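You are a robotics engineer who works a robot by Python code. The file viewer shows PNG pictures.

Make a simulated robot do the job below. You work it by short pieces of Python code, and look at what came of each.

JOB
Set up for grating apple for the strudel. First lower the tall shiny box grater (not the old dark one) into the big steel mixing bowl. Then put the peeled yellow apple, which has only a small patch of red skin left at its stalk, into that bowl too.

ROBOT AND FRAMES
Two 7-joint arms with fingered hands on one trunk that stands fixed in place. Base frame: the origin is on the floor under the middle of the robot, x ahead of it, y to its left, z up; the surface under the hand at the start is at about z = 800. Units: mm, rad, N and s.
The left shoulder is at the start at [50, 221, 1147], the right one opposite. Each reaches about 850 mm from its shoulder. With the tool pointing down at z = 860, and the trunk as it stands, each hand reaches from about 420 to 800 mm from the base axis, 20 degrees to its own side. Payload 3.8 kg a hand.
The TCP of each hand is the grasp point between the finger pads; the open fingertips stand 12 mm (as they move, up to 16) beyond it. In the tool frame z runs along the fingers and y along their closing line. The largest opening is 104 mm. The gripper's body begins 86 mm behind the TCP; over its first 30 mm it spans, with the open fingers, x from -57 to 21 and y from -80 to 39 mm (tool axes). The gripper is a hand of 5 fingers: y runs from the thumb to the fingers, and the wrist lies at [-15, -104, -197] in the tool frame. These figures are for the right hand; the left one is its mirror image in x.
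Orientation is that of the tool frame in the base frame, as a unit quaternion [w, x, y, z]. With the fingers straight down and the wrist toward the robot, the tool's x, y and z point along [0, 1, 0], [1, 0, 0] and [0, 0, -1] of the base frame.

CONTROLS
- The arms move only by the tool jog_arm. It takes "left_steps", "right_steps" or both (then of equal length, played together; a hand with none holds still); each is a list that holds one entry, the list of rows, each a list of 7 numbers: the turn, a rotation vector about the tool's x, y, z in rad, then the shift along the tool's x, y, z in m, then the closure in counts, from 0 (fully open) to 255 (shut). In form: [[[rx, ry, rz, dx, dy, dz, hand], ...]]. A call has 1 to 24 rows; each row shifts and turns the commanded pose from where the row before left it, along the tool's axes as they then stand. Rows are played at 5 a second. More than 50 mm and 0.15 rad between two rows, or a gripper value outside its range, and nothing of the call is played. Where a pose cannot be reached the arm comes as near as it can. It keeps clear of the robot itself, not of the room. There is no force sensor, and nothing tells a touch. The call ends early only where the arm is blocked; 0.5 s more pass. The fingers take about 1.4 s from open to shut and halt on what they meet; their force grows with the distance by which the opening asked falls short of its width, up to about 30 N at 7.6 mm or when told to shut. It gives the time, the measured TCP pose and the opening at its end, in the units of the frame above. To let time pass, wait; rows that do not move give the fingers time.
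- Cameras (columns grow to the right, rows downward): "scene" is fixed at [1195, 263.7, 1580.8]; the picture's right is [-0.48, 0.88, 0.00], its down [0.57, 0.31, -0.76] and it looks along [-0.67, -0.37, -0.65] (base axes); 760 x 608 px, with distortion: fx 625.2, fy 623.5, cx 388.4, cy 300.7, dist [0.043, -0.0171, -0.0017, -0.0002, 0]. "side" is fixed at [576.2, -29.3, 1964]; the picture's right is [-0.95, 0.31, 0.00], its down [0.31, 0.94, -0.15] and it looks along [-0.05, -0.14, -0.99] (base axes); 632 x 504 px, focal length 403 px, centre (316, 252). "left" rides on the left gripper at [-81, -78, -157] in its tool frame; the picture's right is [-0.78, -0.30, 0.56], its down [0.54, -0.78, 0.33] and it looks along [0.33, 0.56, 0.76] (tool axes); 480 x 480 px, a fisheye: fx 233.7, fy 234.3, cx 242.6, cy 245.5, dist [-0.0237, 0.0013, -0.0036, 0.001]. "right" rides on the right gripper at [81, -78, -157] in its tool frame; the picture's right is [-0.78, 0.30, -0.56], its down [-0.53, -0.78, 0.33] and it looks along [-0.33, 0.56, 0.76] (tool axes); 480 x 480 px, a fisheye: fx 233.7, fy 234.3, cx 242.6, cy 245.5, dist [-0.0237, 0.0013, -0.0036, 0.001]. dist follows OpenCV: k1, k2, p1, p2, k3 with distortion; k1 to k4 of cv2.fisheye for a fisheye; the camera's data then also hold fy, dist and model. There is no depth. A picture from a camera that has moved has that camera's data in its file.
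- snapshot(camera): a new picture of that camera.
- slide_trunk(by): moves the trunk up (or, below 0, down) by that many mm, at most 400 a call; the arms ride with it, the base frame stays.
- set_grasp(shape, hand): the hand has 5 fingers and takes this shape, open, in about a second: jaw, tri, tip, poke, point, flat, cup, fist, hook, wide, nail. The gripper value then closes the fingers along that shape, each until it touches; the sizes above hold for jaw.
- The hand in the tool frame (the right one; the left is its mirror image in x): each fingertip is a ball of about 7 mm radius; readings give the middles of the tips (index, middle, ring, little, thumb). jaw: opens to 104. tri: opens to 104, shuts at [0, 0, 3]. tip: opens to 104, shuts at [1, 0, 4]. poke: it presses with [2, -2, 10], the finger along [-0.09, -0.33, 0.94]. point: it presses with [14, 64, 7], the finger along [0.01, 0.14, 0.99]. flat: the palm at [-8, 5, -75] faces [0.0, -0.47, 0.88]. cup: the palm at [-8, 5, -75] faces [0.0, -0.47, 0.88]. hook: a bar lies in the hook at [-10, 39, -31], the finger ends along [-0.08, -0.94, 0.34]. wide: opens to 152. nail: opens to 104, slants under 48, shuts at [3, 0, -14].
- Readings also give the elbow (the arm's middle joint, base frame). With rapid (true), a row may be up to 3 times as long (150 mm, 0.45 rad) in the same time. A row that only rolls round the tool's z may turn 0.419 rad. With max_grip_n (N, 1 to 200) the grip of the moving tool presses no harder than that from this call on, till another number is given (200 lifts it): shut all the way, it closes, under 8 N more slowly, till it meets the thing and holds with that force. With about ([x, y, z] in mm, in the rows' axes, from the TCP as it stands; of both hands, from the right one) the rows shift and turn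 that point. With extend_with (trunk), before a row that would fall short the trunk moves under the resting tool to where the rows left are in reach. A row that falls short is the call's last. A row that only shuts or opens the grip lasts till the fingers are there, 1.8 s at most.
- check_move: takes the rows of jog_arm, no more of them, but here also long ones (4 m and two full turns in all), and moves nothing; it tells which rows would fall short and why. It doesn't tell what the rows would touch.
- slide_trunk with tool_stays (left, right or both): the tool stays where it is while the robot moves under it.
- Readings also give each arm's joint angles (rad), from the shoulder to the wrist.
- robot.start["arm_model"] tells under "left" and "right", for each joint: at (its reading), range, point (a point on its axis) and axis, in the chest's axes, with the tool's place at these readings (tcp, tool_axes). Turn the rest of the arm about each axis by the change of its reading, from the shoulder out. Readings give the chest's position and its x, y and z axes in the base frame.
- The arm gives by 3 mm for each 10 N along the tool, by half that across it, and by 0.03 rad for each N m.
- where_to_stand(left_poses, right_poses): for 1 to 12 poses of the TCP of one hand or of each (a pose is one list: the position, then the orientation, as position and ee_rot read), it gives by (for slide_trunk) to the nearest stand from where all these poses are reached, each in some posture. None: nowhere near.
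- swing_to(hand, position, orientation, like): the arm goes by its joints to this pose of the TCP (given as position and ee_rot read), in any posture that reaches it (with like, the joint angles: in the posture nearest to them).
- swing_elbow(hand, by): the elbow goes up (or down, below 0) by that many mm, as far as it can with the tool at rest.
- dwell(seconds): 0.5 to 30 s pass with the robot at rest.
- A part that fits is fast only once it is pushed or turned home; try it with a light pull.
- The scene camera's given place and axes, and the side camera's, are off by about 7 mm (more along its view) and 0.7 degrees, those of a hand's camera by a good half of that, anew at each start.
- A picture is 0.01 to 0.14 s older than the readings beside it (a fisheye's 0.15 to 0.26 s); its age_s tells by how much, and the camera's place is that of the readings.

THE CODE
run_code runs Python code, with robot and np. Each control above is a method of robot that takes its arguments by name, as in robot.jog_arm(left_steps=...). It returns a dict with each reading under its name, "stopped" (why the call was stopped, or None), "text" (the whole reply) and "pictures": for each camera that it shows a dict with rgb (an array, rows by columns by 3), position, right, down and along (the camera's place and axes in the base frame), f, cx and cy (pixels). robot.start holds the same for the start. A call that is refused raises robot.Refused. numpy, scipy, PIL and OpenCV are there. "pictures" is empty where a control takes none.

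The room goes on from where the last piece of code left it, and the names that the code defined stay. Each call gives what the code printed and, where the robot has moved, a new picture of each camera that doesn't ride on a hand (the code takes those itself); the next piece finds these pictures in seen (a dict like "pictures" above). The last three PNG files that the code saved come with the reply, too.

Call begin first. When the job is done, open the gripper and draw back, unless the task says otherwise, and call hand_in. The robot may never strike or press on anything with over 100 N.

Request:
begin()

```text
The code runs in /workdir/runs/start0.
time_s: 0.0
left_position: [559.4, 66.1, 1186.1]
left_ee_rot: [0.0, 0.707, 0.707, 0.0]
left_finger_gap: 103.6
left_shape: jaw
left_fingertips: [[-6.0, 58.6, 3.5], [11.6, 58.9, 3.8], [28.0, 60.1, 0.7], [43.4, 56.5, -19.0], [-0.6, -59.1, 2.1]]
left_joint angles: [1.813, 0.412, -0.997, 1.536, 1.044, -1.847, 0.902]
left_elbow: [325.3, 311.4, 1193.3]
right_position: [367.6, -321.2, 1202.4]
right_ee_rot: [0.0, 0.707, 0.707, -0.001]
right_finger_gap: 103.6
right_shape: jaw
right_fingertips: [[5.4, 57.6, 3.4], [-11.9, 59.4, 4.5], [-28.2, 58.3, 0.6], [-42.7, 57.9, -19.2], [0.4, -59.6, 2.1]]
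right_joint angles: [0.682, 1.834, 0.23, 2.147, 1.855, -1.529, 0.614]
right_elbow: [33.1, -500.5, 1232.3]
trunk travel left (down, up): [-225.0, 231.0]
chest position: [11.8, -0.1, 1152.4]
chest axes: [[0.99, -0.0002, -0.1411], [0.0002, 1.0, 0.0001], [0.1411, -0.0001, 0.99]]
at 0 s; pictures: scene, side
```

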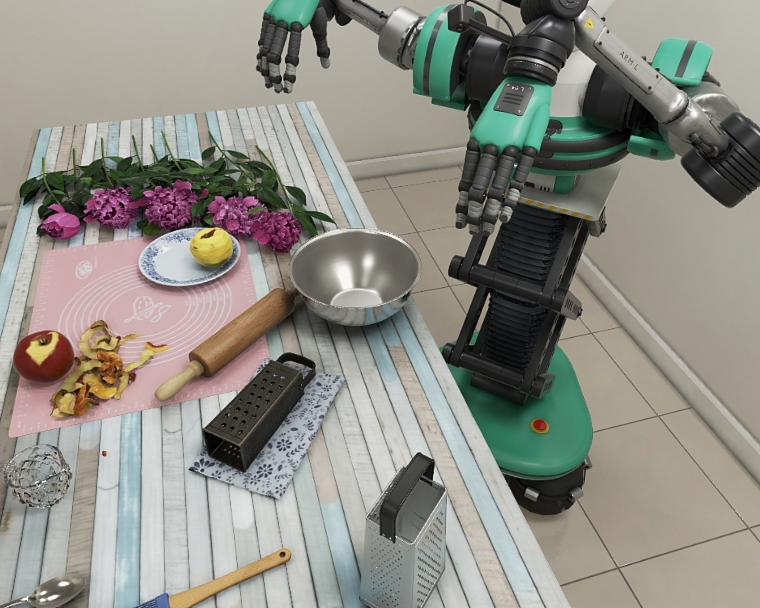

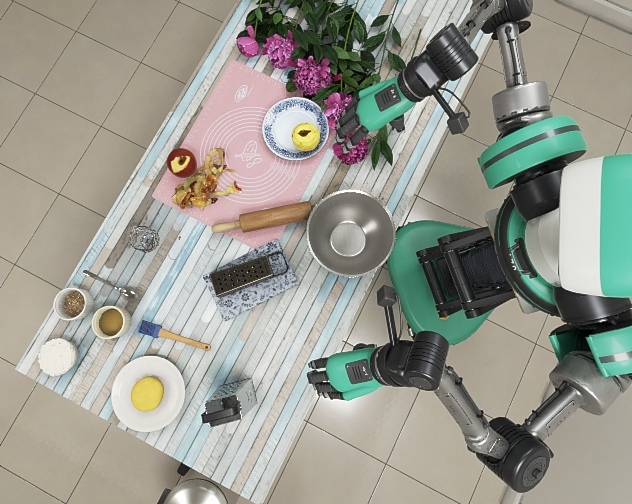

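```python
import json, cv2
from PIL import Image
s=robot.start
for k,v in s.items():
    if k=='pictures':
        for c,p in v.items():
            print(c,{a:(b if a!='rgb' else b.shape) for a,b in p.items()})
    elif k!='text': print(k,v)
def save(name,rgb,box=None,k=1):
    im=Image.fromarray(np.asarray(rgb).astype(np.uint8))
    if box: im=im.crop(box)
    if k!=1: im=im.resize((int(im.width*k),int(im.height*k)),Image.LANCZOS)
    im.save(name)
P0=s['pictures']
save('a.png',P0['scene']['rgb'],(300,420,520,608),5)
save('b.png',P0['side']['rgb'],(170,350,290,450),8)
save('c.png',P0['scene']['rgb'],(120,190,440,350),3.5)
```

```text
stopped None
time_s 0.0
left_position [559.4, 66.1, 1186.1]
left_ee_rot [0.0, 0.707, 0.707, 0.0]
left_finger_gap 103.6
left_shape jaw
left_fingertips [[-6.0, 58.6, 3.5], [11.6, 58.9, 3.8], [28.0, 60.1, 0.7], [43.4, 56.5, -19.0], [-0.6, -59.1, 2.1]]
left_joint angles [1.813, 0.412, -0.997, 1.536, 1.044, -1.847, 0.902]
left_elbow [325.3, 311.4, 1193.3]
right_position [367.6, -321.2, 1202.4]
right_ee_rot [0.0, 0.707, 0.707, -0.001]
right_finger_gap 103.6
right_shape jaw
right_fingertips [[5.4, 57.6, 3.4], [-11.9, 59.4, 4.5], [-28.2, 58.3, 0.6], [-42.7, 57.9, -19.2], [0.4, -59.6, 2.1]]
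right_joint angles [0.682, 1.834, 0.23, 2.147, 1.855, -1.529, 0.614]
right_elbow [33.1, -500.5, 1232.3]
trunk travel left (down, up) [-225.0, 231.0]
chest position [11.8, -0.1, 1152.4]
chest axes [[0.99, -0.0002, -0.1411], [0.0002, 1.0, 0.0001], [0.1411, -0.0001, 0.99]]
scene {'position': array([1195. ,  263.7, 1580.8]), 'right': array([-0.4819,  0.8762,  0.    ]), 'down': array([ 0.5694,  0.3132, -0.7601]), 'along': array([-0.666 , -0.3663, -0.6499]), 'f': 625.2, 'cx': 388.4, 'cy': 300.7, 'fy': 623.5, 'dist': array([ 0.043 , -0.0171, -0.0017, -0.0002,  0.    ]), 'model': 'radial', 'age_s': 0.087, 'rgb': (608, 760, 3)}
right {'position': array([ 290. , -239.3, 1358.8]), 'right': array([ 0.296 , -0.7759,  0.5571]), 'down': array([-0.7764, -0.5351, -0.3329]), 'along': array([ 0.5565, -0.334 , -0.7608]), 'f': 233.7, 'cx': 242.6, 'cy': 245.5, 'fy': 234.3, 'dist': array([-0.0237,  0.0013, -0.0036,  0.001 ]), 'model': 'fisheye', 'age_s': 0.16, 'rgb': (480, 480, 3)}
left {'position': array([ 480.5,  -16.3, 1341.2]), 'right': array([-0.2944, -0.7769, -0.5566]), 'down': array([-0.778 ,  0.5331, -0.3325]), 'along': array([ 0.555 ,  0.3351, -0.7614]), 'f': 233.7, 'cx': 242.6, 'cy': 245.5, 'fy': 234.3, 'dist': array([-0.0237,  0.0013, -0.0036,  0.001 ]), 'model': 'fisheye', 'age_s': 0.217, 'rgb': (480, 480, 3)}
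side {'position': array([ 576.2,  -29.3, 1964. ]), 'right': array([-0.9497,  0.3132,  0.    ]), 'down': array([ 0.3096,  0.9387, -0.1514]), 'along': array([-0.0474, -0.1437, -0.9885]), 'f': 403.2, 'cx': 316.0, 'cy': 252.0, 'age_s': 0.072, 'rgb': (504, 632, 3)}
arm_model {'left': {'at': [1.8134, 0.4126, -0.99676, 1.53502, 1.04301, -1.84726, 0.90146], 'range': [[-1.15192, 2.96706], [-0.40143, 2.56563], [-2.56563, 2.56563], [0.03491, 2.51327], [-2.86234, 2.86234], [-2.00713, 2.00713], [-3.00197, 3.00197]], 'point': [[39.7, 152.2, 0.2], [39.7, 221.2, 0.2], [117.6, 256.3, 19.5], [305.2, 315.5, 82.5], [355.2, 249.0, 153.0], [406.0, 80.8, 290.3], [445.0, 80.8, 251.5]], 'axis': [[0.0, -1.0, 0.0001], [-0.2404, 0.0001, 0.9707], [-0.8892, -0.401, -0.2202], [0.4132, -0.4975, -0.7627], [-0.2279, 0.7544, -0.6156], [-0.5535, -0.6205, -0.5555], [-0.7085, 0.0001, 0.7058]], 'slides': [False, False, False, False, False, False, False], 'tcp': [537.2, 65.7, 109.7], 'tool_axes': [[0.0, 1.0, -0.0002], [0.99, 0.0, 0.1411], [0.1411, -0.0002, -0.99]]}, 'right': {'at': [0.68173, 1.83382, 0.23073, 2.14606, 1.85546, -1.52838, 0.61383], 'range': [[-1.15192, 2.96706], [-0.40143, 2.56563], [-2.56563, 2.56563], [0.03491, 2.51327], [-2.86234, 2.86234], [-2.00713, 2.00713], [-3.00197, 3.00197]], 'point': [[39.7, -152.0, 0.2], [39.7, -221.0, 0.2], [25.3, -305.6, 17.9], [10.1, -501.2, 82.4], [79.6, -463.9, 157.7], [214.9, -335.6, 280.1], [253.9, -335.6, 241.2]], 'axis': [[0.0, -1.0, 0.0001], [-0.7764, 0.0, -0.6302], [-0.1639, -0.9656, 0.2019], [-0.77, 0.2532, 0.5857], [0.6066, 0.5753, 0.5488], [0.4063, -0.8176, 0.408], [0.7084, -0.0001, -0.7058]], 'slides': [False, False, False, False, False, False, False], 'tcp': [346.1, -320.6, 99.5], 'tool_axes': [[0.0002, 1.0, 0.0], [0.99, -0.0002, 0.141], [0.141, 0.0,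 -0.99]]}}
at 0 s; pictures: a.png, b.png, c.png
```

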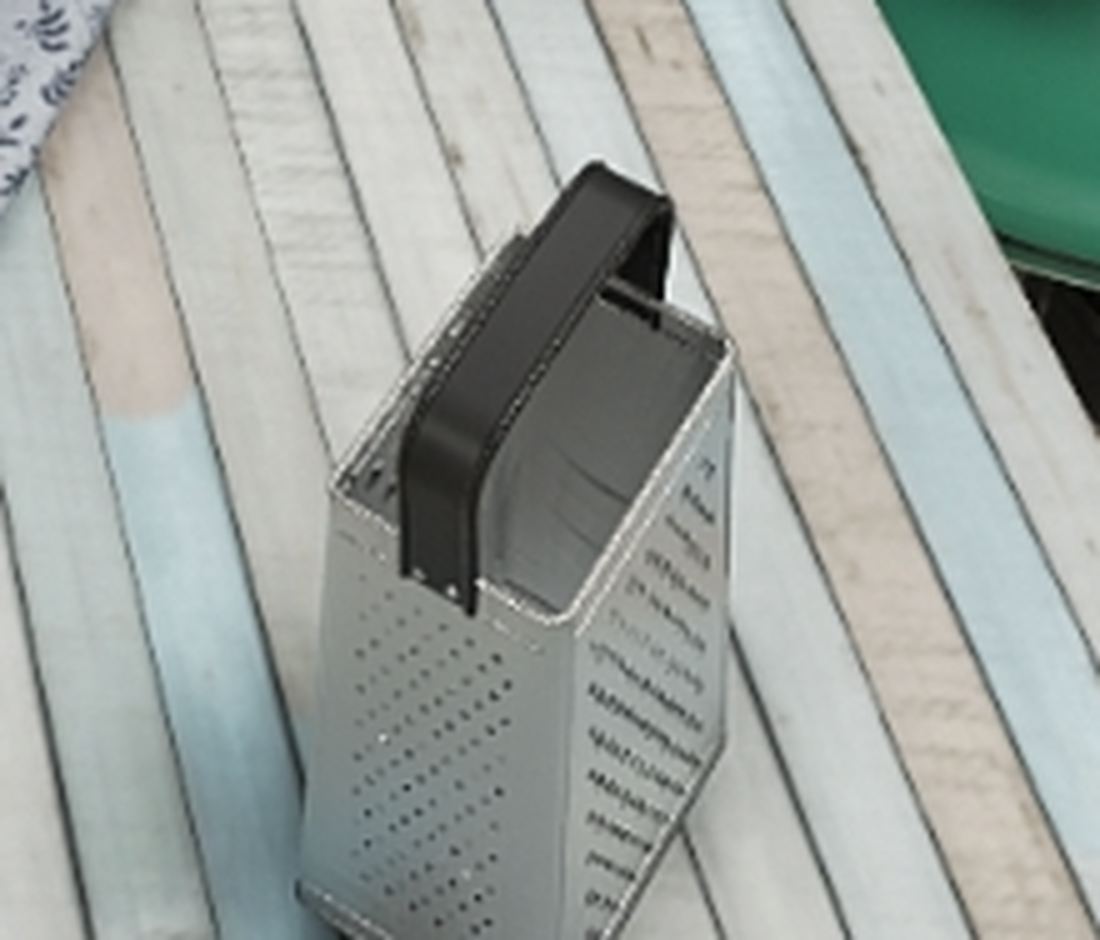

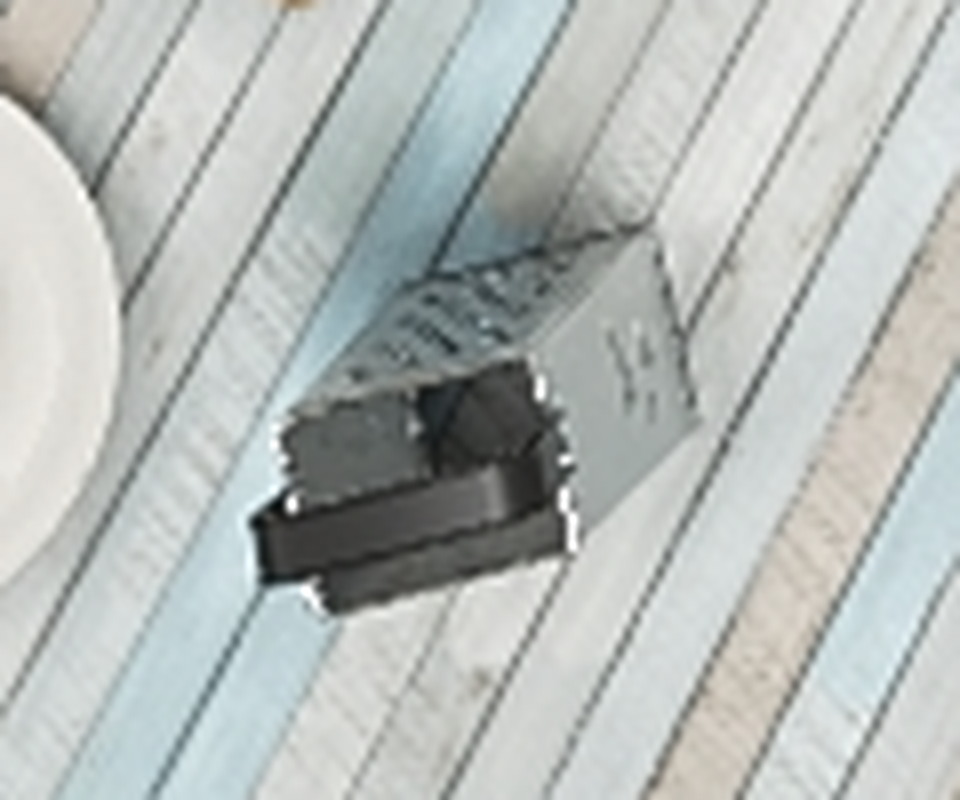

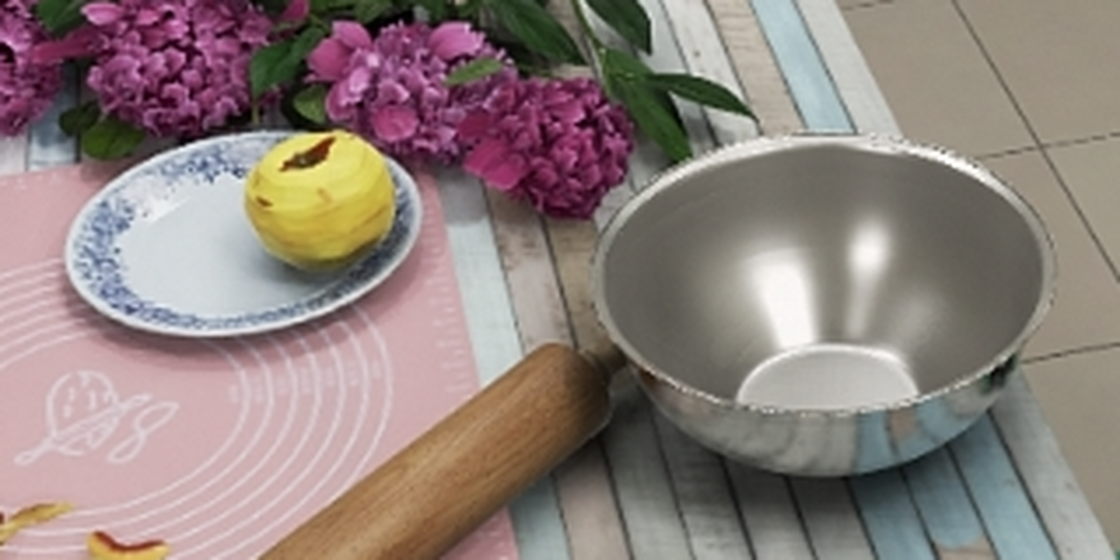

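```python
from scipy.spatial.transform import Rotation as Rot
from scipy.optimize import least_squares
def KD(c):
    K=np.array([[c['f'],0,c['cx']],[0,c.get('fy',c['f']),c['cy']],[0,0,1.]]); return K
def CR(c): return np.array([c['right'],c['down'],c['along']])
def ray(c,uv):
    K=KD(c); p=np.array(uv,float).reshape(1,1,2)
    if c.get('model')=='fisheye': n=cv2.fisheye.undistortPoints(p,K,np.array(c['dist'],float))[0,0]
    elif 'dist' in c: n=cv2.undistortPoints(p,K,np.array(c['dist'],float))[0,0]
    else: n=np.array([(uv[0]-c['cx'])/c['f'],(uv[1]-c['cy'])/c['f']])
    d=CR(c).T@np.array([n[0],n[1],1]); return np.array(c['position'],float),d/np.linalg.norm(d)
def proj(c,P):
    P=np.atleast_2d(np.array(P,float)); q=(P-c['position'])@CR(c).T; K=KD(c)
    if c.get('model')=='fisheye':
        r=np.hypot(q[:,0],q[:,1]); th=np.arctan2(r,q[:,2]); k=c['dist']
        td=th*(1+k[0]*th**2+k[1]*th**4+k[2]*th**6+k[3]*th**8)
        return np.c_[K[0,0]*td*q[:,0]/r+K[0,2],K[1,1]*td*q[:,1]/r+K[1,2]]
    return cv2.projectPoints(q.reshape(-1,1,3),np.zeros(3),np.zeros(3),K,np.array(c.get('dist',np.zeros(5)),float))[0].reshape(-1,2)
def atz(c,uv,z):
    o,d=ray(c,uv); return o+d*(z-o[2])/d[2]
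def tri(*obs):
    A=np.zeros((3,3));b=np.zeros(3);rs=[ray(c,uv) for c,uv in obs]
    for o,d in rs:
        M=np.eye(3)-np.outer(d,d);A+=M;b+=M@o
    p=np.linalg.solve(A,b); return p.round(1),[round(float(np.linalg.norm(np.cross(p-o,d))),1) for o,d in rs]
sc,sd=P0['scene'],P0['side']
A=lambda x,y:(300+x/5,420+y/5); B=lambda x,y:(170+x/8,350+y/8)
print('top corners')
print(tri((sc,A(333,488)),(sd,B(280,425))))
print(tri((sc,A(565,622)),(sd,B(322,612))))
print(tri((sc,A(733,345)),(sd,B(577,550))))
print(tri((sc,A(520,235)),(sd,B(535,360))))
print('bottom')
print(tri((sc,A(297,888)),(sd,B(400,288))))
print(tri((sc,A(724,745)),(sd,B(700,425))))
print('handle')
print(tri((sc,A(445,440)),(sd,B(262,548))))
print(tri((sc,A(628,185)),(sd,B(510,490))))
print('apple',tri((sc,(211,247)),(sd,(306,136.5))))
print('bowlbottom',tri((sc,(356,301)),(sd,(347.5,238.5))))
save('a.png',P0['left']['rgb'],None,2);save('b.png',P0['right']['rgb'],None,2)
save('c.png',P0['side']['rgb'],(250,80,420,290),5)
```

```text
top corners
(array([892.1,  79.4, 975.2]), [7.5, 7.5])
(array([894.5, 134.5, 973.2]), [6.4, 6.4])
(array([819.2, 139.4, 974.3]), [8.1, 8.1])
(array([816.3,  84.9, 973.4]), [8.1, 8.1])
bottom
(array([898.3,  69.1, 791.1]), [8.5, 8.5])
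(array([812.2, 146.2, 786.7]), [8.5, 8.5])
handle
(array([ 892.6,  105.6, 1015.4]), [6.6, 6.6])
(array([ 821.7,  111.7, 1017.4]), [6.9, 6.9])
apple (array([ 448.2, -545.2,  829.9]), [12.9, 12.9])
bowlbottom (array([ 426.2, -216.7,  805.4]), [11.3, 11.3])
at 0 s; pictures: a.png, b.png, c.png
```

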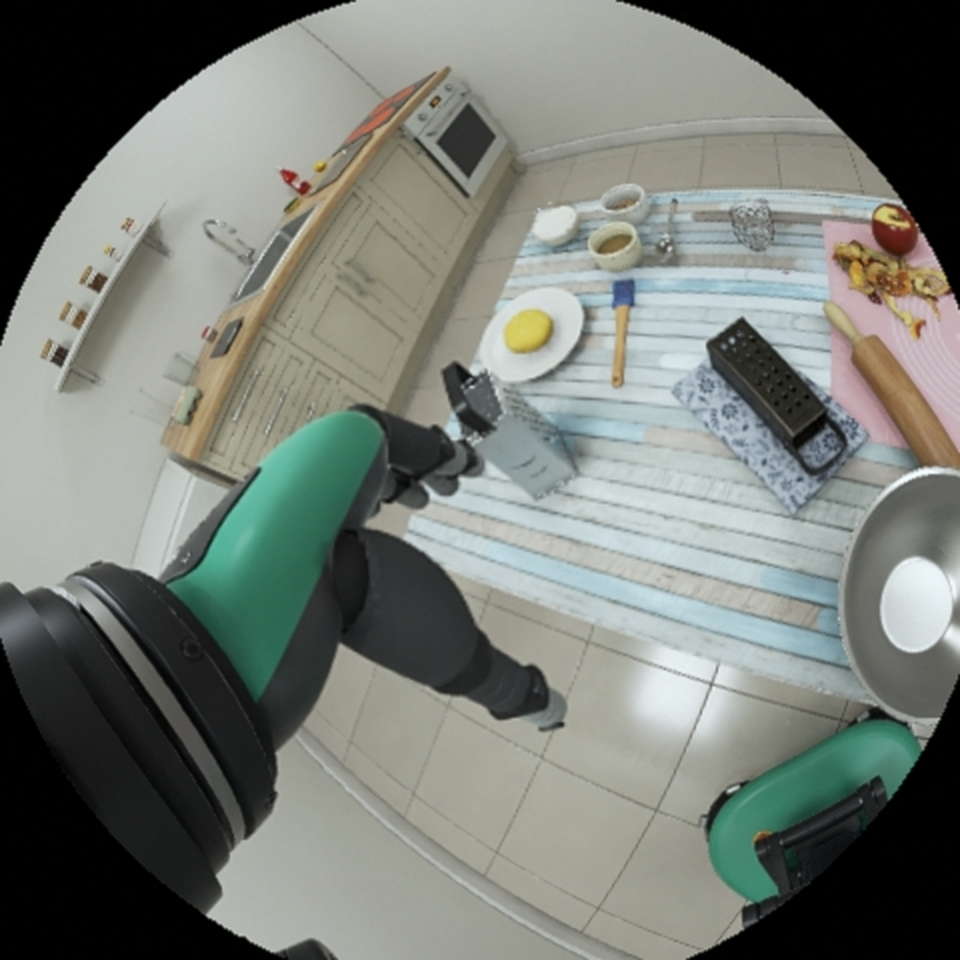

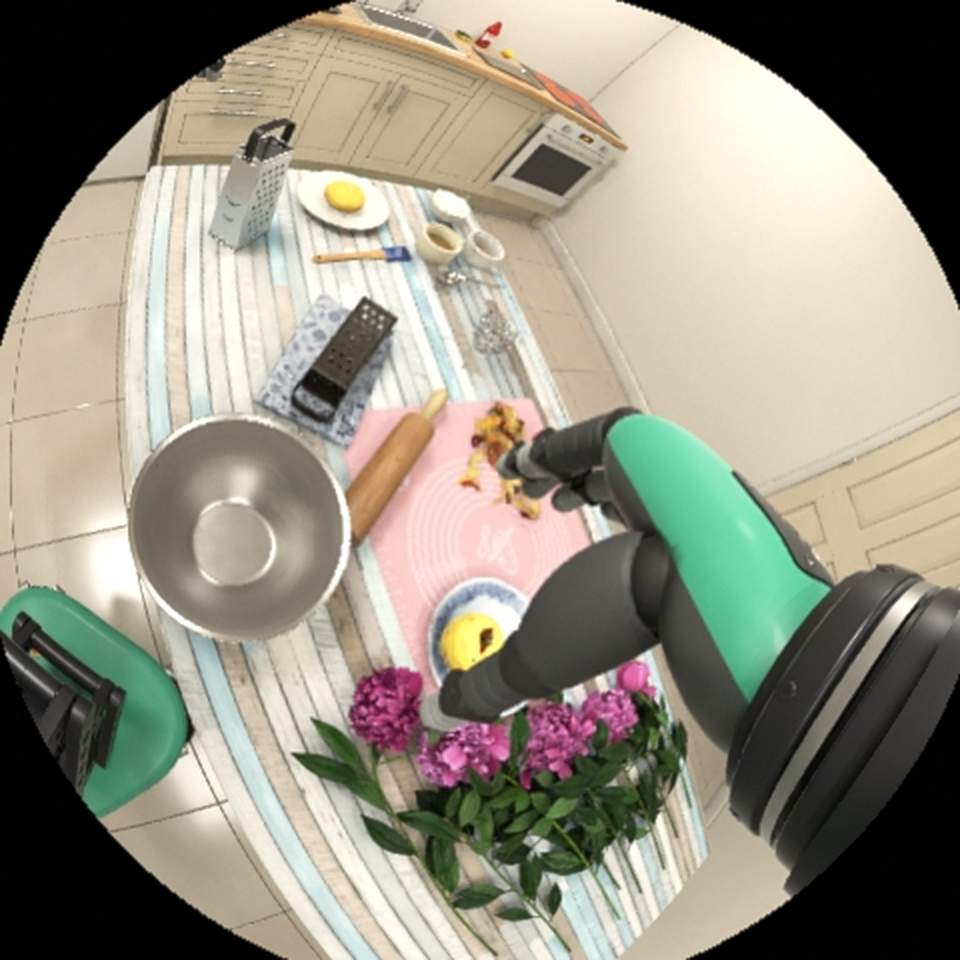

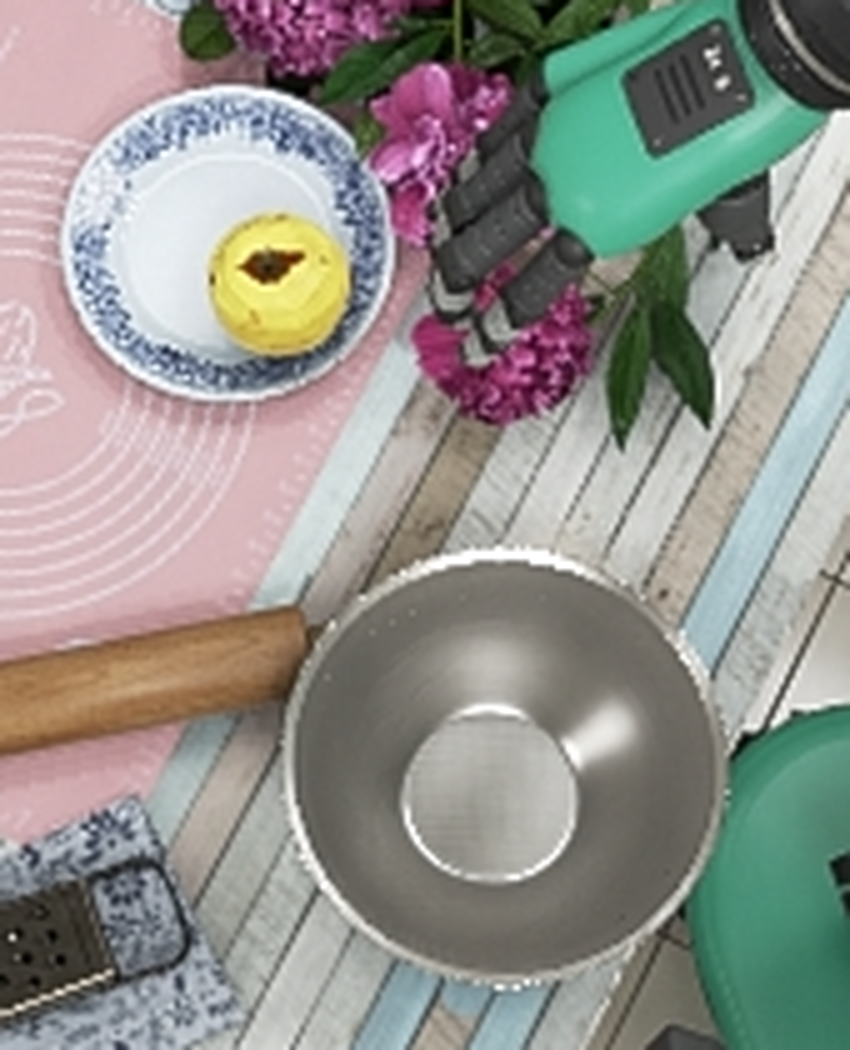

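```python
S=dict(robot.start)
def q2R(q): return Rot.from_quat([q[1],q[2],q[3],q[0]]).as_matrix()
def R2q(R):
    q=Rot.from_matrix(R).as_quat(); return [float(q[3]),float(q[0]),float(q[1]),float(q[2])]
def upd(r):
    for k,v in r.items():
        if k not in('pictures','text'): S[k]=v
    return r
def pose(h): return np.array(S[h+'_position'],float),q2R(S[h+'_ee_rot'])
R0=np.array([[0,1,0],[1,0,0],[0,0,-1.]])
def Rz(a): return Rot.from_euler('z',a,degrees=True).as_matrix()
def Ry(a): return Rot.from_euler('y',a,degrees=True).as_matrix()
def Rx(a): return Rot.from_euler('x',a,degrees=True).as_matrix()
def ori(yaw=0,pitch=0,roll=0):
    # yaw about base z; pitch>0: fingers lean toward tool +y ; roll about tool y
    return Rz(yaw)@R0@Rx(-pitch)@Ry(roll)
print(ori(0,20).round(2), ori(-90,0,30).round(2))
def wts(h,ps):
    r=robot.where_to_stand(**{h+'_poses':[list(map(float,p))+R2q(R) for p,R in ps]}); return r['text']
G=np.array([857,108,1010.])
for nm,R in [('down',ori()),('p20',ori(0,20)),('p40',ori(0,40)),('y-94',ori(-94)),('y86',ori(86)),
             ('y-94r30',ori(-94,0,30)),('y-94r-30',ori(-94,0,-30)),('y-94r60',ori(-94,0,60)),('y-94r-60',ori(-94,0,-60)),
             ('y86r45',ori(86,0,45)),('y86r-45',ori(86,0,-45)),('y86r90',ori(86,0,90)),('y86r-90',ori(86,0,-90))]:
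    print(nm,R[:,2].round(2),wts('left',[(G,R)]))
```

```text
[[ 0.    0.94  0.34]
 [ 1.    0.    0.  ]
 [ 0.    0.34 -0.94]] [[ 0.87  0.    0.5 ]
 [ 0.   -1.    0.  ]
 [ 0.5   0.   -0.87]]
down [ 0.  0. -1.] by: None
p20 [ 0.34  0.   -0.94] by: None
p40 [ 0.64  0.   -0.77] by: -200.0
y-94 [ 0.  0. -1.] by: None
y86 [ 0.  0. -1.] by: None
y-94r30 [ 0.5  -0.03 -0.87] by: None
y-94r-30 [-0.5   0.03 -0.87] by: None
y-94r60 [ 0.86 -0.06 -0.5 ] by: None
y-94r-60 [-0.86  0.06 -0.5 ] by: None
y86r45 [-0.71  0.05 -0.71] by: None
y86r-45 [ 0.71 -0.05 -0.71] by: None
y86r90 [-1.    0.07 -0.  ] by: None
y86r-90 [ 1.   -0.07 -0.  ] by: -200.0
at 0 s; pictures: scene, side
```

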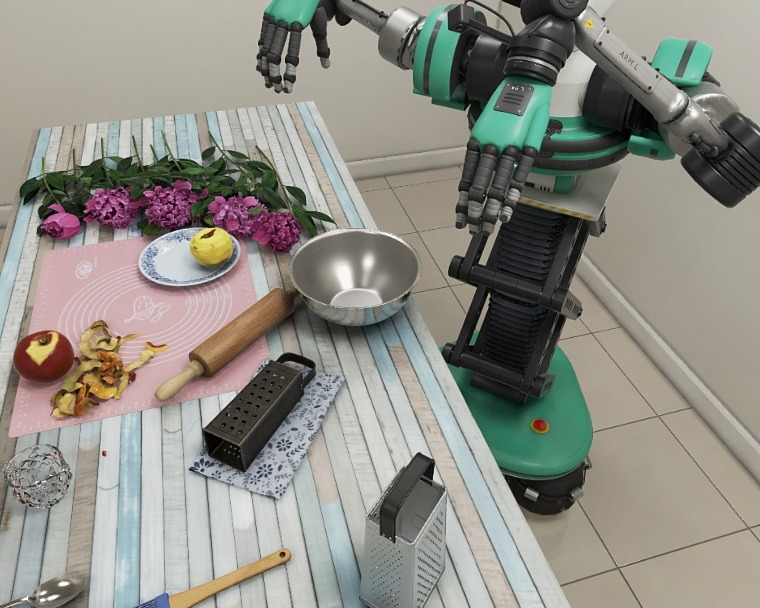

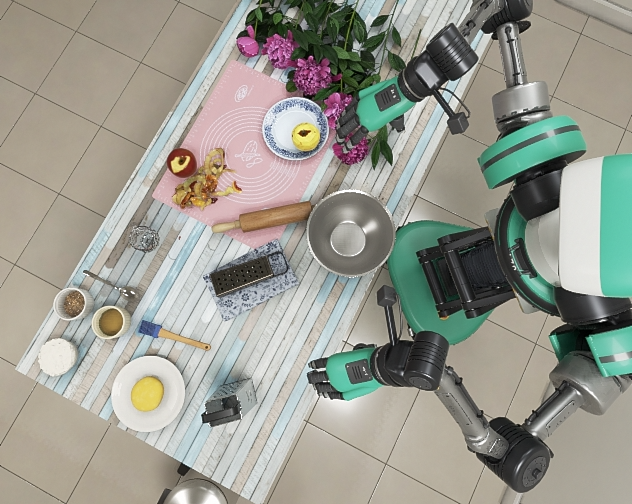

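```python
print('edge',[atz(sd,p,795).round() for p in [(492,40),(440,140),(396,235),(330,365),(265,500)]])
AM=robot.start['arm_model']
def fk(h,q,chest=None,full=False):
    m=AM[h]; R=np.eye(3); t=np.zeros(3); pts=[]
    for i in range(7):
        a=np.array(m['axis'][i]);p=np.array(m['point'][i])
        pts.append(R@p+t)
        Ri=Rot.from_rotvec(a/np.linalg.norm(a)*(q[i]-m['at'][i])).as_matrix()
        t=R@(p-Ri@p)+t; R=R@Ri
    p=R@np.array(m['tcp'])+t; Rt=R@np.array(m['tool_axes']).T
    cp,cR=chest if chest is not None else (np.array(S['chest position']),np.array(S['chest axes']).T)
    if full: return cp+cR@p,cR@Rt,[cp+cR@x for x in pts]
    return cp+cR@p,cR@Rt
p,R,pts=fk('left',S['left_joint angles'],full=True);print(p.round(),R.round(2),np.round(pts))
print([R.T@(x-p) for x in pts[4:]])
import time
t=time.time()
for z in (1005,950):
  for yaw in (-90,-60,-30,0,30,60,90):
    out=[]
    for pitch in (30,45,60,75,90):
        out.append(wts('left',[((857,108,z),ori(yaw,pitch))]))
    print(z,yaw,out)
print(time.time()-t)
```

```text
edge [array([-227., -673.,  795.]), array([  51., -410.,  795.]), array([ 280., -173.,  795.]), array([583., 118., 795.]), array([861., 397., 795.])]
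[ 559.   65. 1185.] [[ 0.  1. -0.]
 [ 1. -0. -0.]
 [-0. -0. -1.]] [[  51.  152. 1147.]
 [  51.  221. 1147.]
 [ 131.  256. 1155.]
 [ 326.  315. 1191.]
 [ 385.  249. 1254.]
 [ 454.   80. 1382.]
 [ 488.   80. 1338.]]
[array([ 183.37973521, -174.04305059,  -68.68317915]), array([  15.07092717, -104.40650263, -197.31160516]), array([  15.07698349,  -71.27087072, -153.39630018])]
1005 -90 ['by: None', 'by: None', 'by: None', 'by: None', 'by: None']
1005 -60 ['by: None', 'by: None', 'by: None', 'by: None', 'by: None']
1005 -30 ['by: None', 'by: -200.0', 'by: -200.0', 'by: -200.0', 'by: -200.0']
1005 0 ['by: -200.0', 'by: -200.0', 'by: -200.0', 'by: -200.0', 'by: -200.0']
1005 30 ['by: None', 'by: -200.0', 'by: -200.0', 'by: -200.0', 'by: -200.0']
1005 60 ['by: None', 'by: None', 'by: None', 'by: None', 'by: None']
1005 90 ['by: None', 'by: None', 'by: None', 'by: None', 'by: None']
950 -90 ['by: None', 'by: None', 'by: None', 'by: None', 'by: None']
950 -60 ['by: None', 'by: None', 'by: None', 'by: None', 'by: None']
950 -30 ['by: -200.0', 'by: -200.0', 'by: -200.0', 'by: -200.0', 'by: -200.0']
950 0 ['by: -200.0', 'by: -200.0', 'by: -200.0', 'by: -200.0', 'by: -200.0']
950 30 ['by: None', 'by: -200.0', 'by: -200.0', 'by: -200.0', 'by: -200.0']
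950 60 ['by: None', 'by: None', 'by: None', 'by: None', 'by: None']
950 90 ['by: None', 'by: None', 'by: None', 'by: None', 'by: None']
5.05907678604126
at 0 s; pictures: scene, side
```

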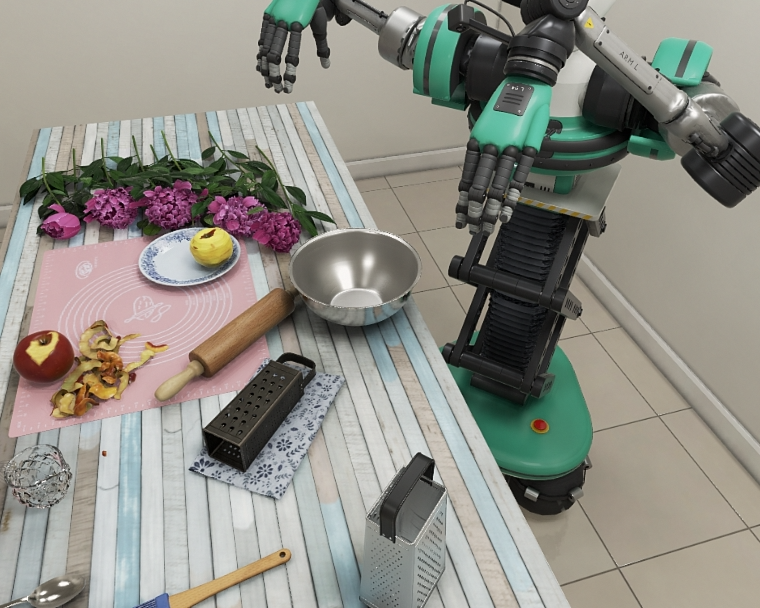

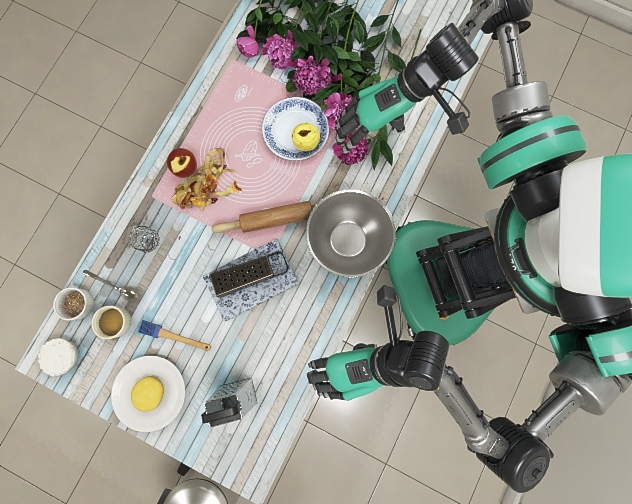

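```python
def show(r):
    print({k:r[k] for k in r if k in('stopped','time_s','left_position','left_ee_rot','left_finger_gap','right_position','right_ee_rot','right_finger_gap','chest position','chest axes','left_elbow','right_elbow','trunk travel left (down, up)')})
def snap(c):
    r=robot.snapshot(camera=c); upd(r); return r['pictures'][c]
r=upd(robot.slide_trunk(by=-100)); print(r['text'])
L1=snap('left');R1=snap('right')
save('a.png',L1['rgb'],None,2);save('b.png',R1['rgb'],None,2)
```

```text
time_s: 1.8
left_position: [557.7, 65.4, 1087.1]
left_ee_rot: [0.002, 0.707, 0.708, 0.001]
left_finger_gap: 103.6
left_shape: jaw
left_fingertips: [[-6.0, 58.6, 3.5], [11.6, 58.9, 3.8], [28.0, 60.1, 0.7], [43.4, 56.5, -19.0], [-0.6, -59.1, 2.1]]
left_joint angles: [1.887, 0.379, -0.843, 1.66, 0.981, -2.012, 0.929]
left_elbow: [365.9, 308.3, 1060.3]
right_position: [365.9, -321.0, 1103.1]
right_ee_rot: [0.002, 0.707, 0.707, -0.002]
right_finger_gap: 103.6
right_shape: jaw
right_fingertips: [[5.4, 57.6, 3.4], [-11.9, 59.4, 4.5], [-28.2, 58.3, 0.6], [-42.7, 57.9, -19.2], [0.4, -59.6, 2.1]]
right_joint angles: [0.951, 1.698, 0.281, 2.189, 1.85, -1.742, 0.656]
right_elbow: [84.5, -511.0, 1086.6]
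trunk travel left (down, up): [-125.0, 331.0]
chest position: [50.0, 0.6, 1044.6]
chest axes: [[0.9601, 0.0, -0.2796], [0.0, 1.0, 0.0], [0.2796, 0.0, 0.9601]]
at 2 s; pictures: scene, side, a.png, b.png
```

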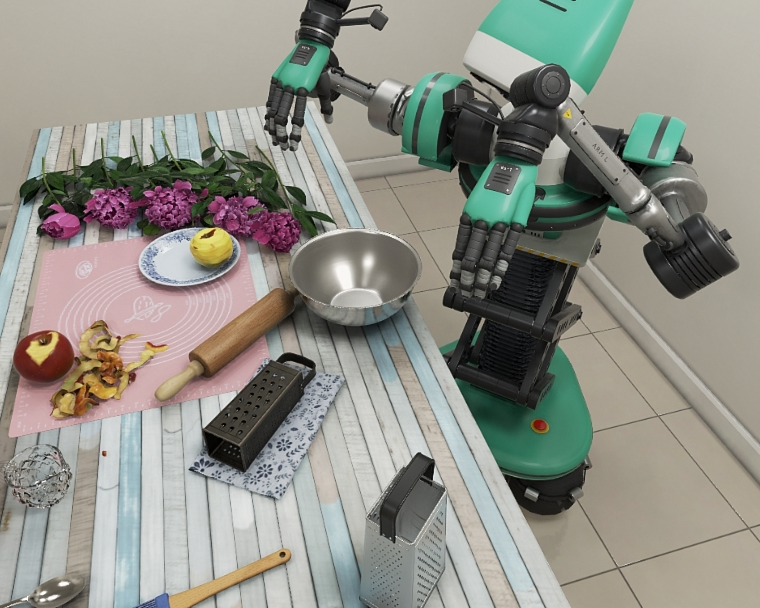

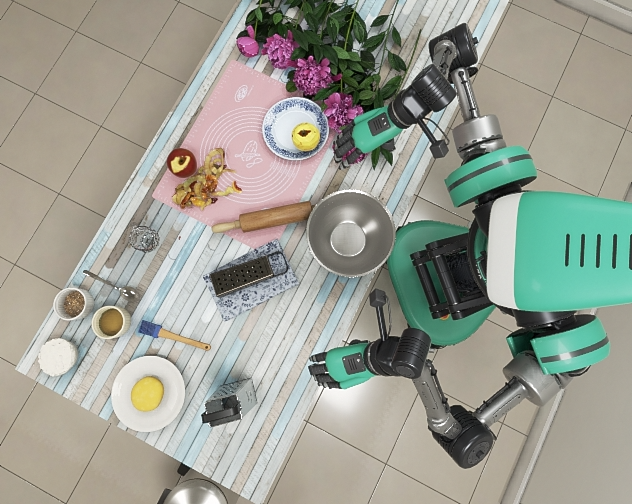

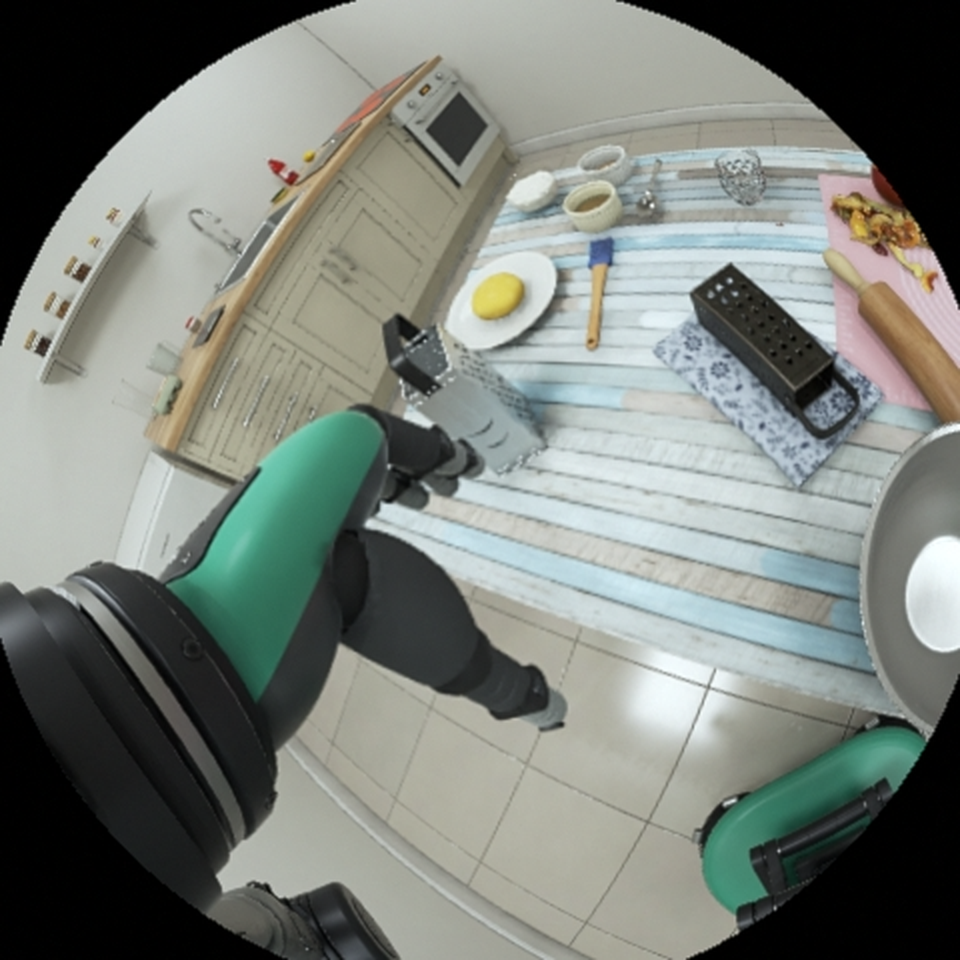

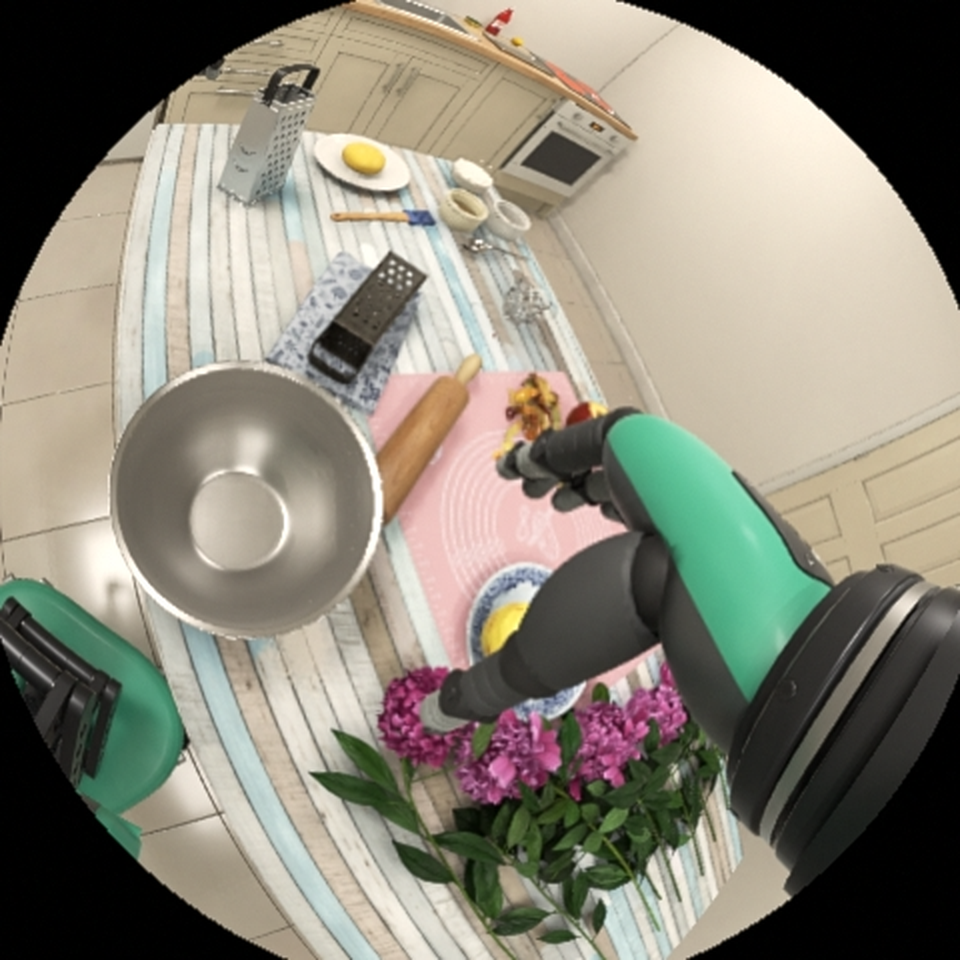

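```python
cams={'scene':sc,'side':sd,'L0':P0['left'],'L1':L1,'R0':P0['right'],'R1':R1}
X0,Y0,NX,NY=100,-750,1100,1150
gx,gy=np.meshgrid(np.arange(NX)+X0,np.arange(NY)+Y0)
def ortho(c,z=795):
    P=np.c_[gx.ravel(),gy.ravel(),np.full(gx.size,z)].astype(float)
    uv=proj(c,P).astype(np.float32).reshape(NY,NX,2)
    return cv2.remap(np.ascontiguousarray(c['rgb']).astype(np.uint8),uv[...,0],uv[...,1],cv2.INTER_CUBIC)
O={k:ortho(c) for k,c in cams.items()}
save('a.png',np.hstack([O['scene'],O['side']]),None,0.8)
save('b.png',np.hstack([O['L1'],O['R1']]),None,0.8)
```

```text
at 2 s; pictures: a.png, b.png
```

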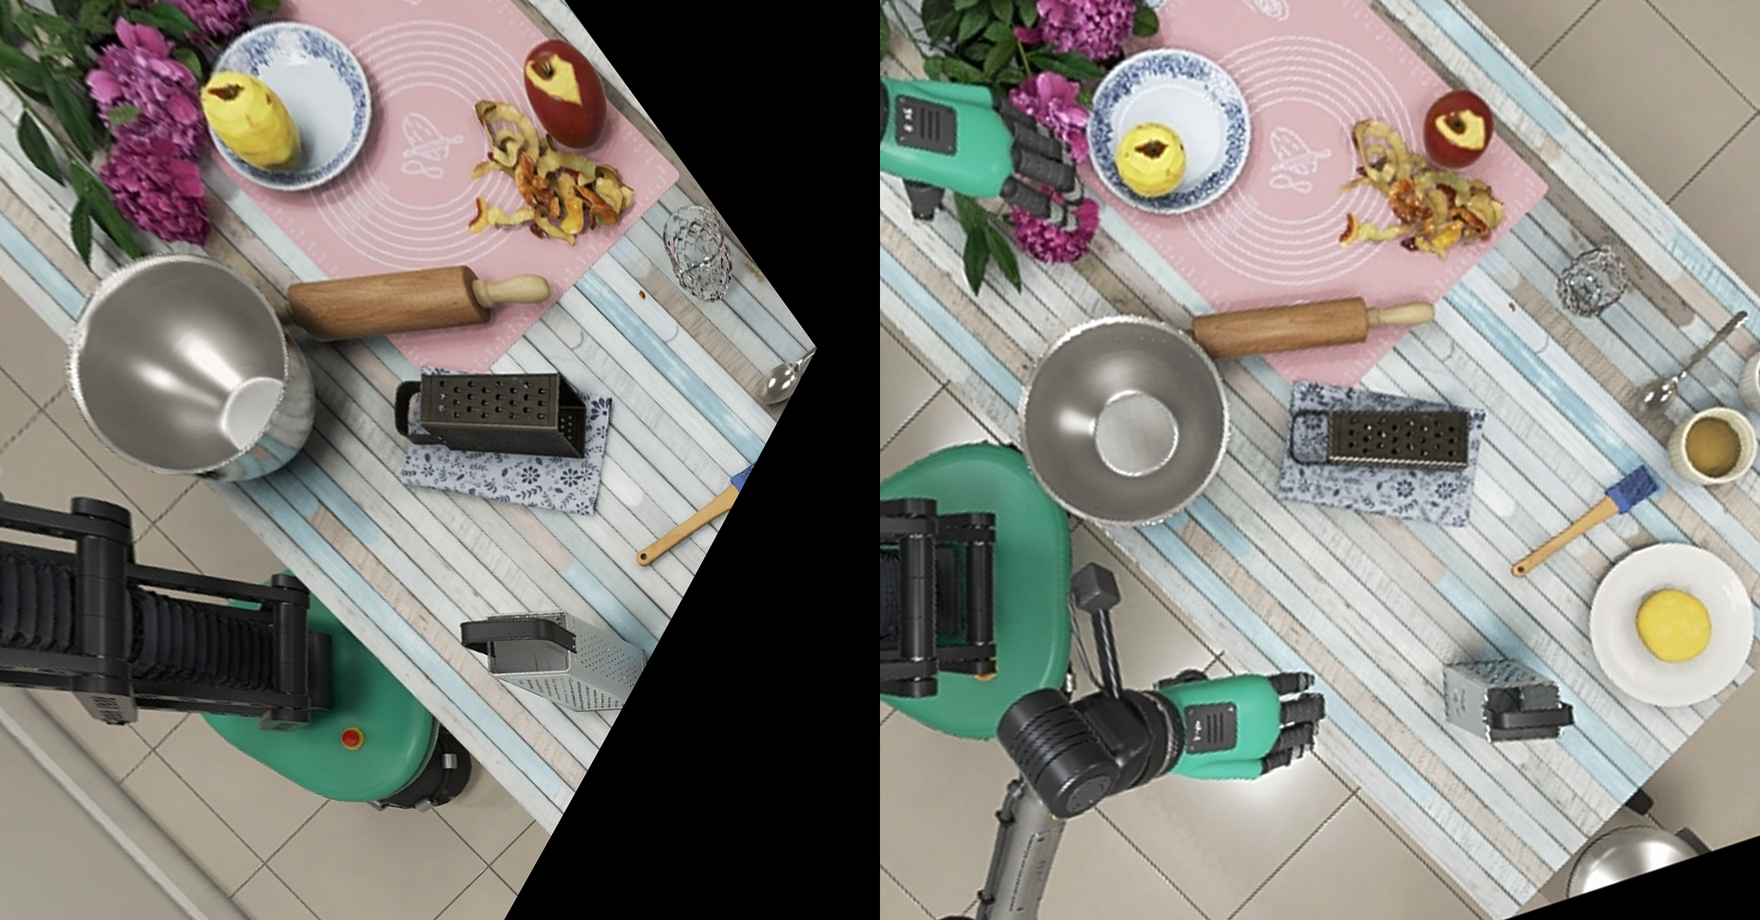

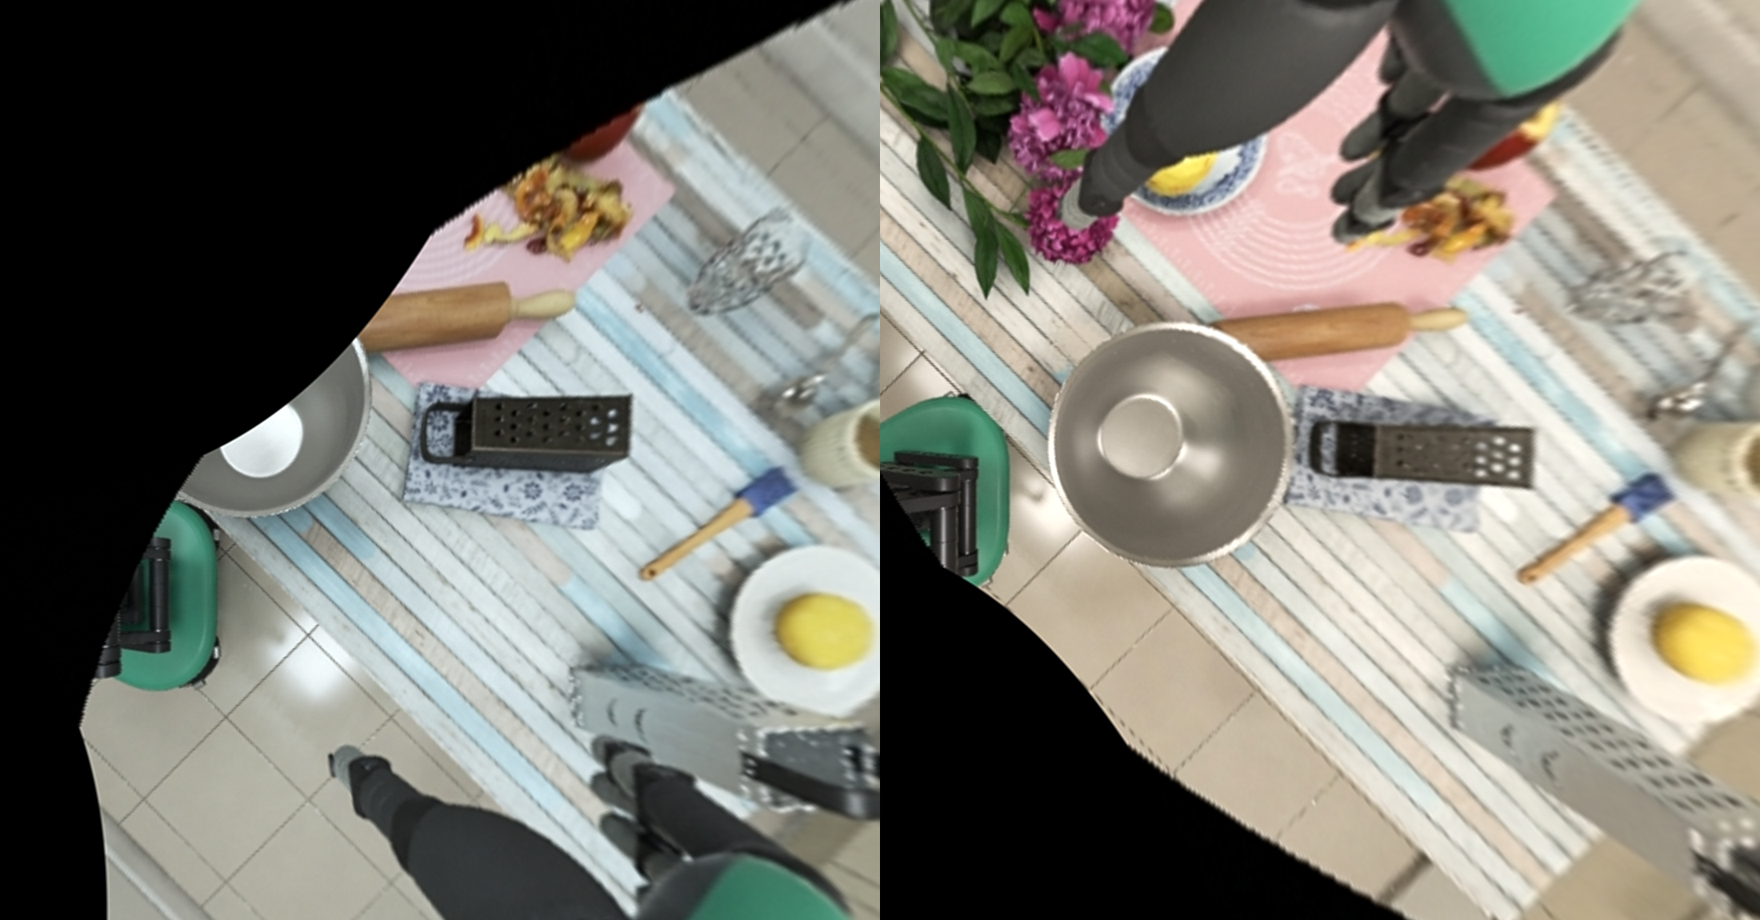

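```python
feat=[(1545,187),(1511,306),(1462,520),(1285,497),(1410,495),(1445,490),(1340,490),(1438,572),(1297,160),(1521,570),(1508,497),(1480,292),(1482,335),(1260,215),(1320,250),(1300,600),(1355,380),(1250,560),(1290,385),(1400,600),(1600,420),(1530,890)]
feat=[np.array([(x-880)/0.8,y/0.8]) for x,y in feat]
def prep(im):
    f=cv2.cvtColor(im,cv2.COLOR_RGB2LAB).astype(np.float32)
    f=cv2.GaussianBlur(f,(0,0),1.5)-cv2.GaussianBlur(f,(0,0),12); f[...,1:]*=2
    return f
def matchall(c,ref,z=795,h=24,sr=26):
    o=prep(ortho(c,z)); out={}
    for i,p in enumerate(feat):
        x,y=int(p[0]),int(p[1])
        if y+h+sr>=NY: continue
        T=ref[y-h:y+h+1,x-h:x+h+1]; W=o[y-h-sr:y+h+sr+1,x-h-sr:x+h+sr+1]
        m=cv2.matchTemplate(W,T,cv2.TM_CCOEFF_NORMED); j,k=np.unravel_index(m.argmax(),m.shape)
        if m.max()>0.6 and 0<j<2*sr and 0<k<2*sr:
            dx=0.5*(m[j,k-1]-m[j,k+1])/(m[j,k-1]-2*m[j,k]+m[j,k+1]); dy=0.5*(m[j-1,k]-m[j+1,k])/(m[j-1,k]-2*m[j,k]+m[j+1,k])
            d=np.array([k-sr+dx,j-sr+dy])
            out[i]=(proj(c,[x+d[0]+X0,y+d[1]+Y0,z])[0],d,m.max())
    return out
REF=prep(O['side'])
M={k:matchall(c,REF) for k,c in cams.items()}
for k in M:
    if k!='side': print(k,[(i,v[1].round().astype(int).tolist(),round(float(v[2]),2)) for i,v in M[k].items()])
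```

```text
scene [(1, [13, -14], 0.93), (3, [6, -20], 0.72), (4, [6, -17], 0.88), (5, [7, -16], 0.91), (6, [5, -19], 0.79), (7, [10, -13], 0.98), (8, [15, -18], 0.94), (9, [6, -14], 0.74), (10, [10, -13], 0.98), (11, [14, -14], 0.97), (12, [13, -14], 0.97), (13, [15, -17], 0.94), (14, [12, -17], 0.88), (15, [11, -15], 0.98), (17, [11, -17], 0.97), (20, [12, -12], 0.97)]
L0 [(0, [9, 9], 0.92), (1, [8, 7], 0.9), (2, [10, 5], 0.88), (3, [9, 3], 0.86), (4, [10, 4], 0.93), (5, [10, 4], 0.91), (6, [10, 4], 0.91), (7, [8, 5], 0.92), (9, [10, 5], 0.89), (10, [8, 5], 0.9), (11, [10, 8], 0.9), (12, [9, 7], 0.91), (14, [9, 7], 0.86), (15, [7, 3], 0.97), (16, [11, 4], 0.8), (17, [8, 3], 0.97), (18, [10, 3], 0.87), (19, [7, 4], 0.92), (20, [7, 5], 0.88)]
L1 [(0, [8, 5], 0.89), (1, [8, 3], 0.88), (2, [11, 4], 0.87), (3, [7, 3], 0.8), (4, [10, 3], 0.93), (5, [10, 3], 0.92), (6, [9, 2], 0.92), (7, [7, 4], 0.94), (9, [11, 4], 0.89), (10, [8, 4], 0.94), (11, [7, 4], 0.91), (12, [8, 5], 0.91), (15, [5, 3], 0.98), (16, [8, 3], 0.62), (17, [6, 3], 0.97), (18, [7, 1], 0.74), (19, [7, 4], 0.94), (20, [8, 2], 0.9)]
R0 [(0, [9, 10], 0.87), (1, [9, 9], 0.82), (2, [11, 10], 0.74), (3, [12, 9], 0.7), (4, [12, 10], 0.72), (6, [13, 9], 0.7), (7, [6, 6], 0.94), (8, [11, 7], 0.74), (9, [10, 9], 0.81), (11, [10, 9], 0.85), (12, [10, 9], 0.85), (13, [13, 8], 0.75), (14, [10, 7], 0.82), (15, [6, 5], 0.95), (16, [13, 8], 0.82), (17, [7, 5], 0.95), (18, [12, 8], 0.81), (19, [6, 6], 0.92), (20, [3, 4], 0.83)]
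R1 [(0, [8, 10], 0.86), (1, [7, 7], 0.83), (2, [11, 10], 0.71), (4, [12, 9], 0.72), (6, [12, 9], 0.68), (7, [5, 6], 0.94), (8, [8, 5], 0.74), (9, [9, 9], 0.78), (11, [8, 8], 0.82), (12, [7, 7], 0.84), (13, [10, 6], 0.9), (15, [5, 5], 0.95), (16, [12, 7], 0.81), (17, [7, 6], 0.95), (18, [11, 7], 0.62), (19, [5, 6], 0.93), (20, [7, 9], 0.85)]
at 2 s; pictures: none, as the robot has not moved
```

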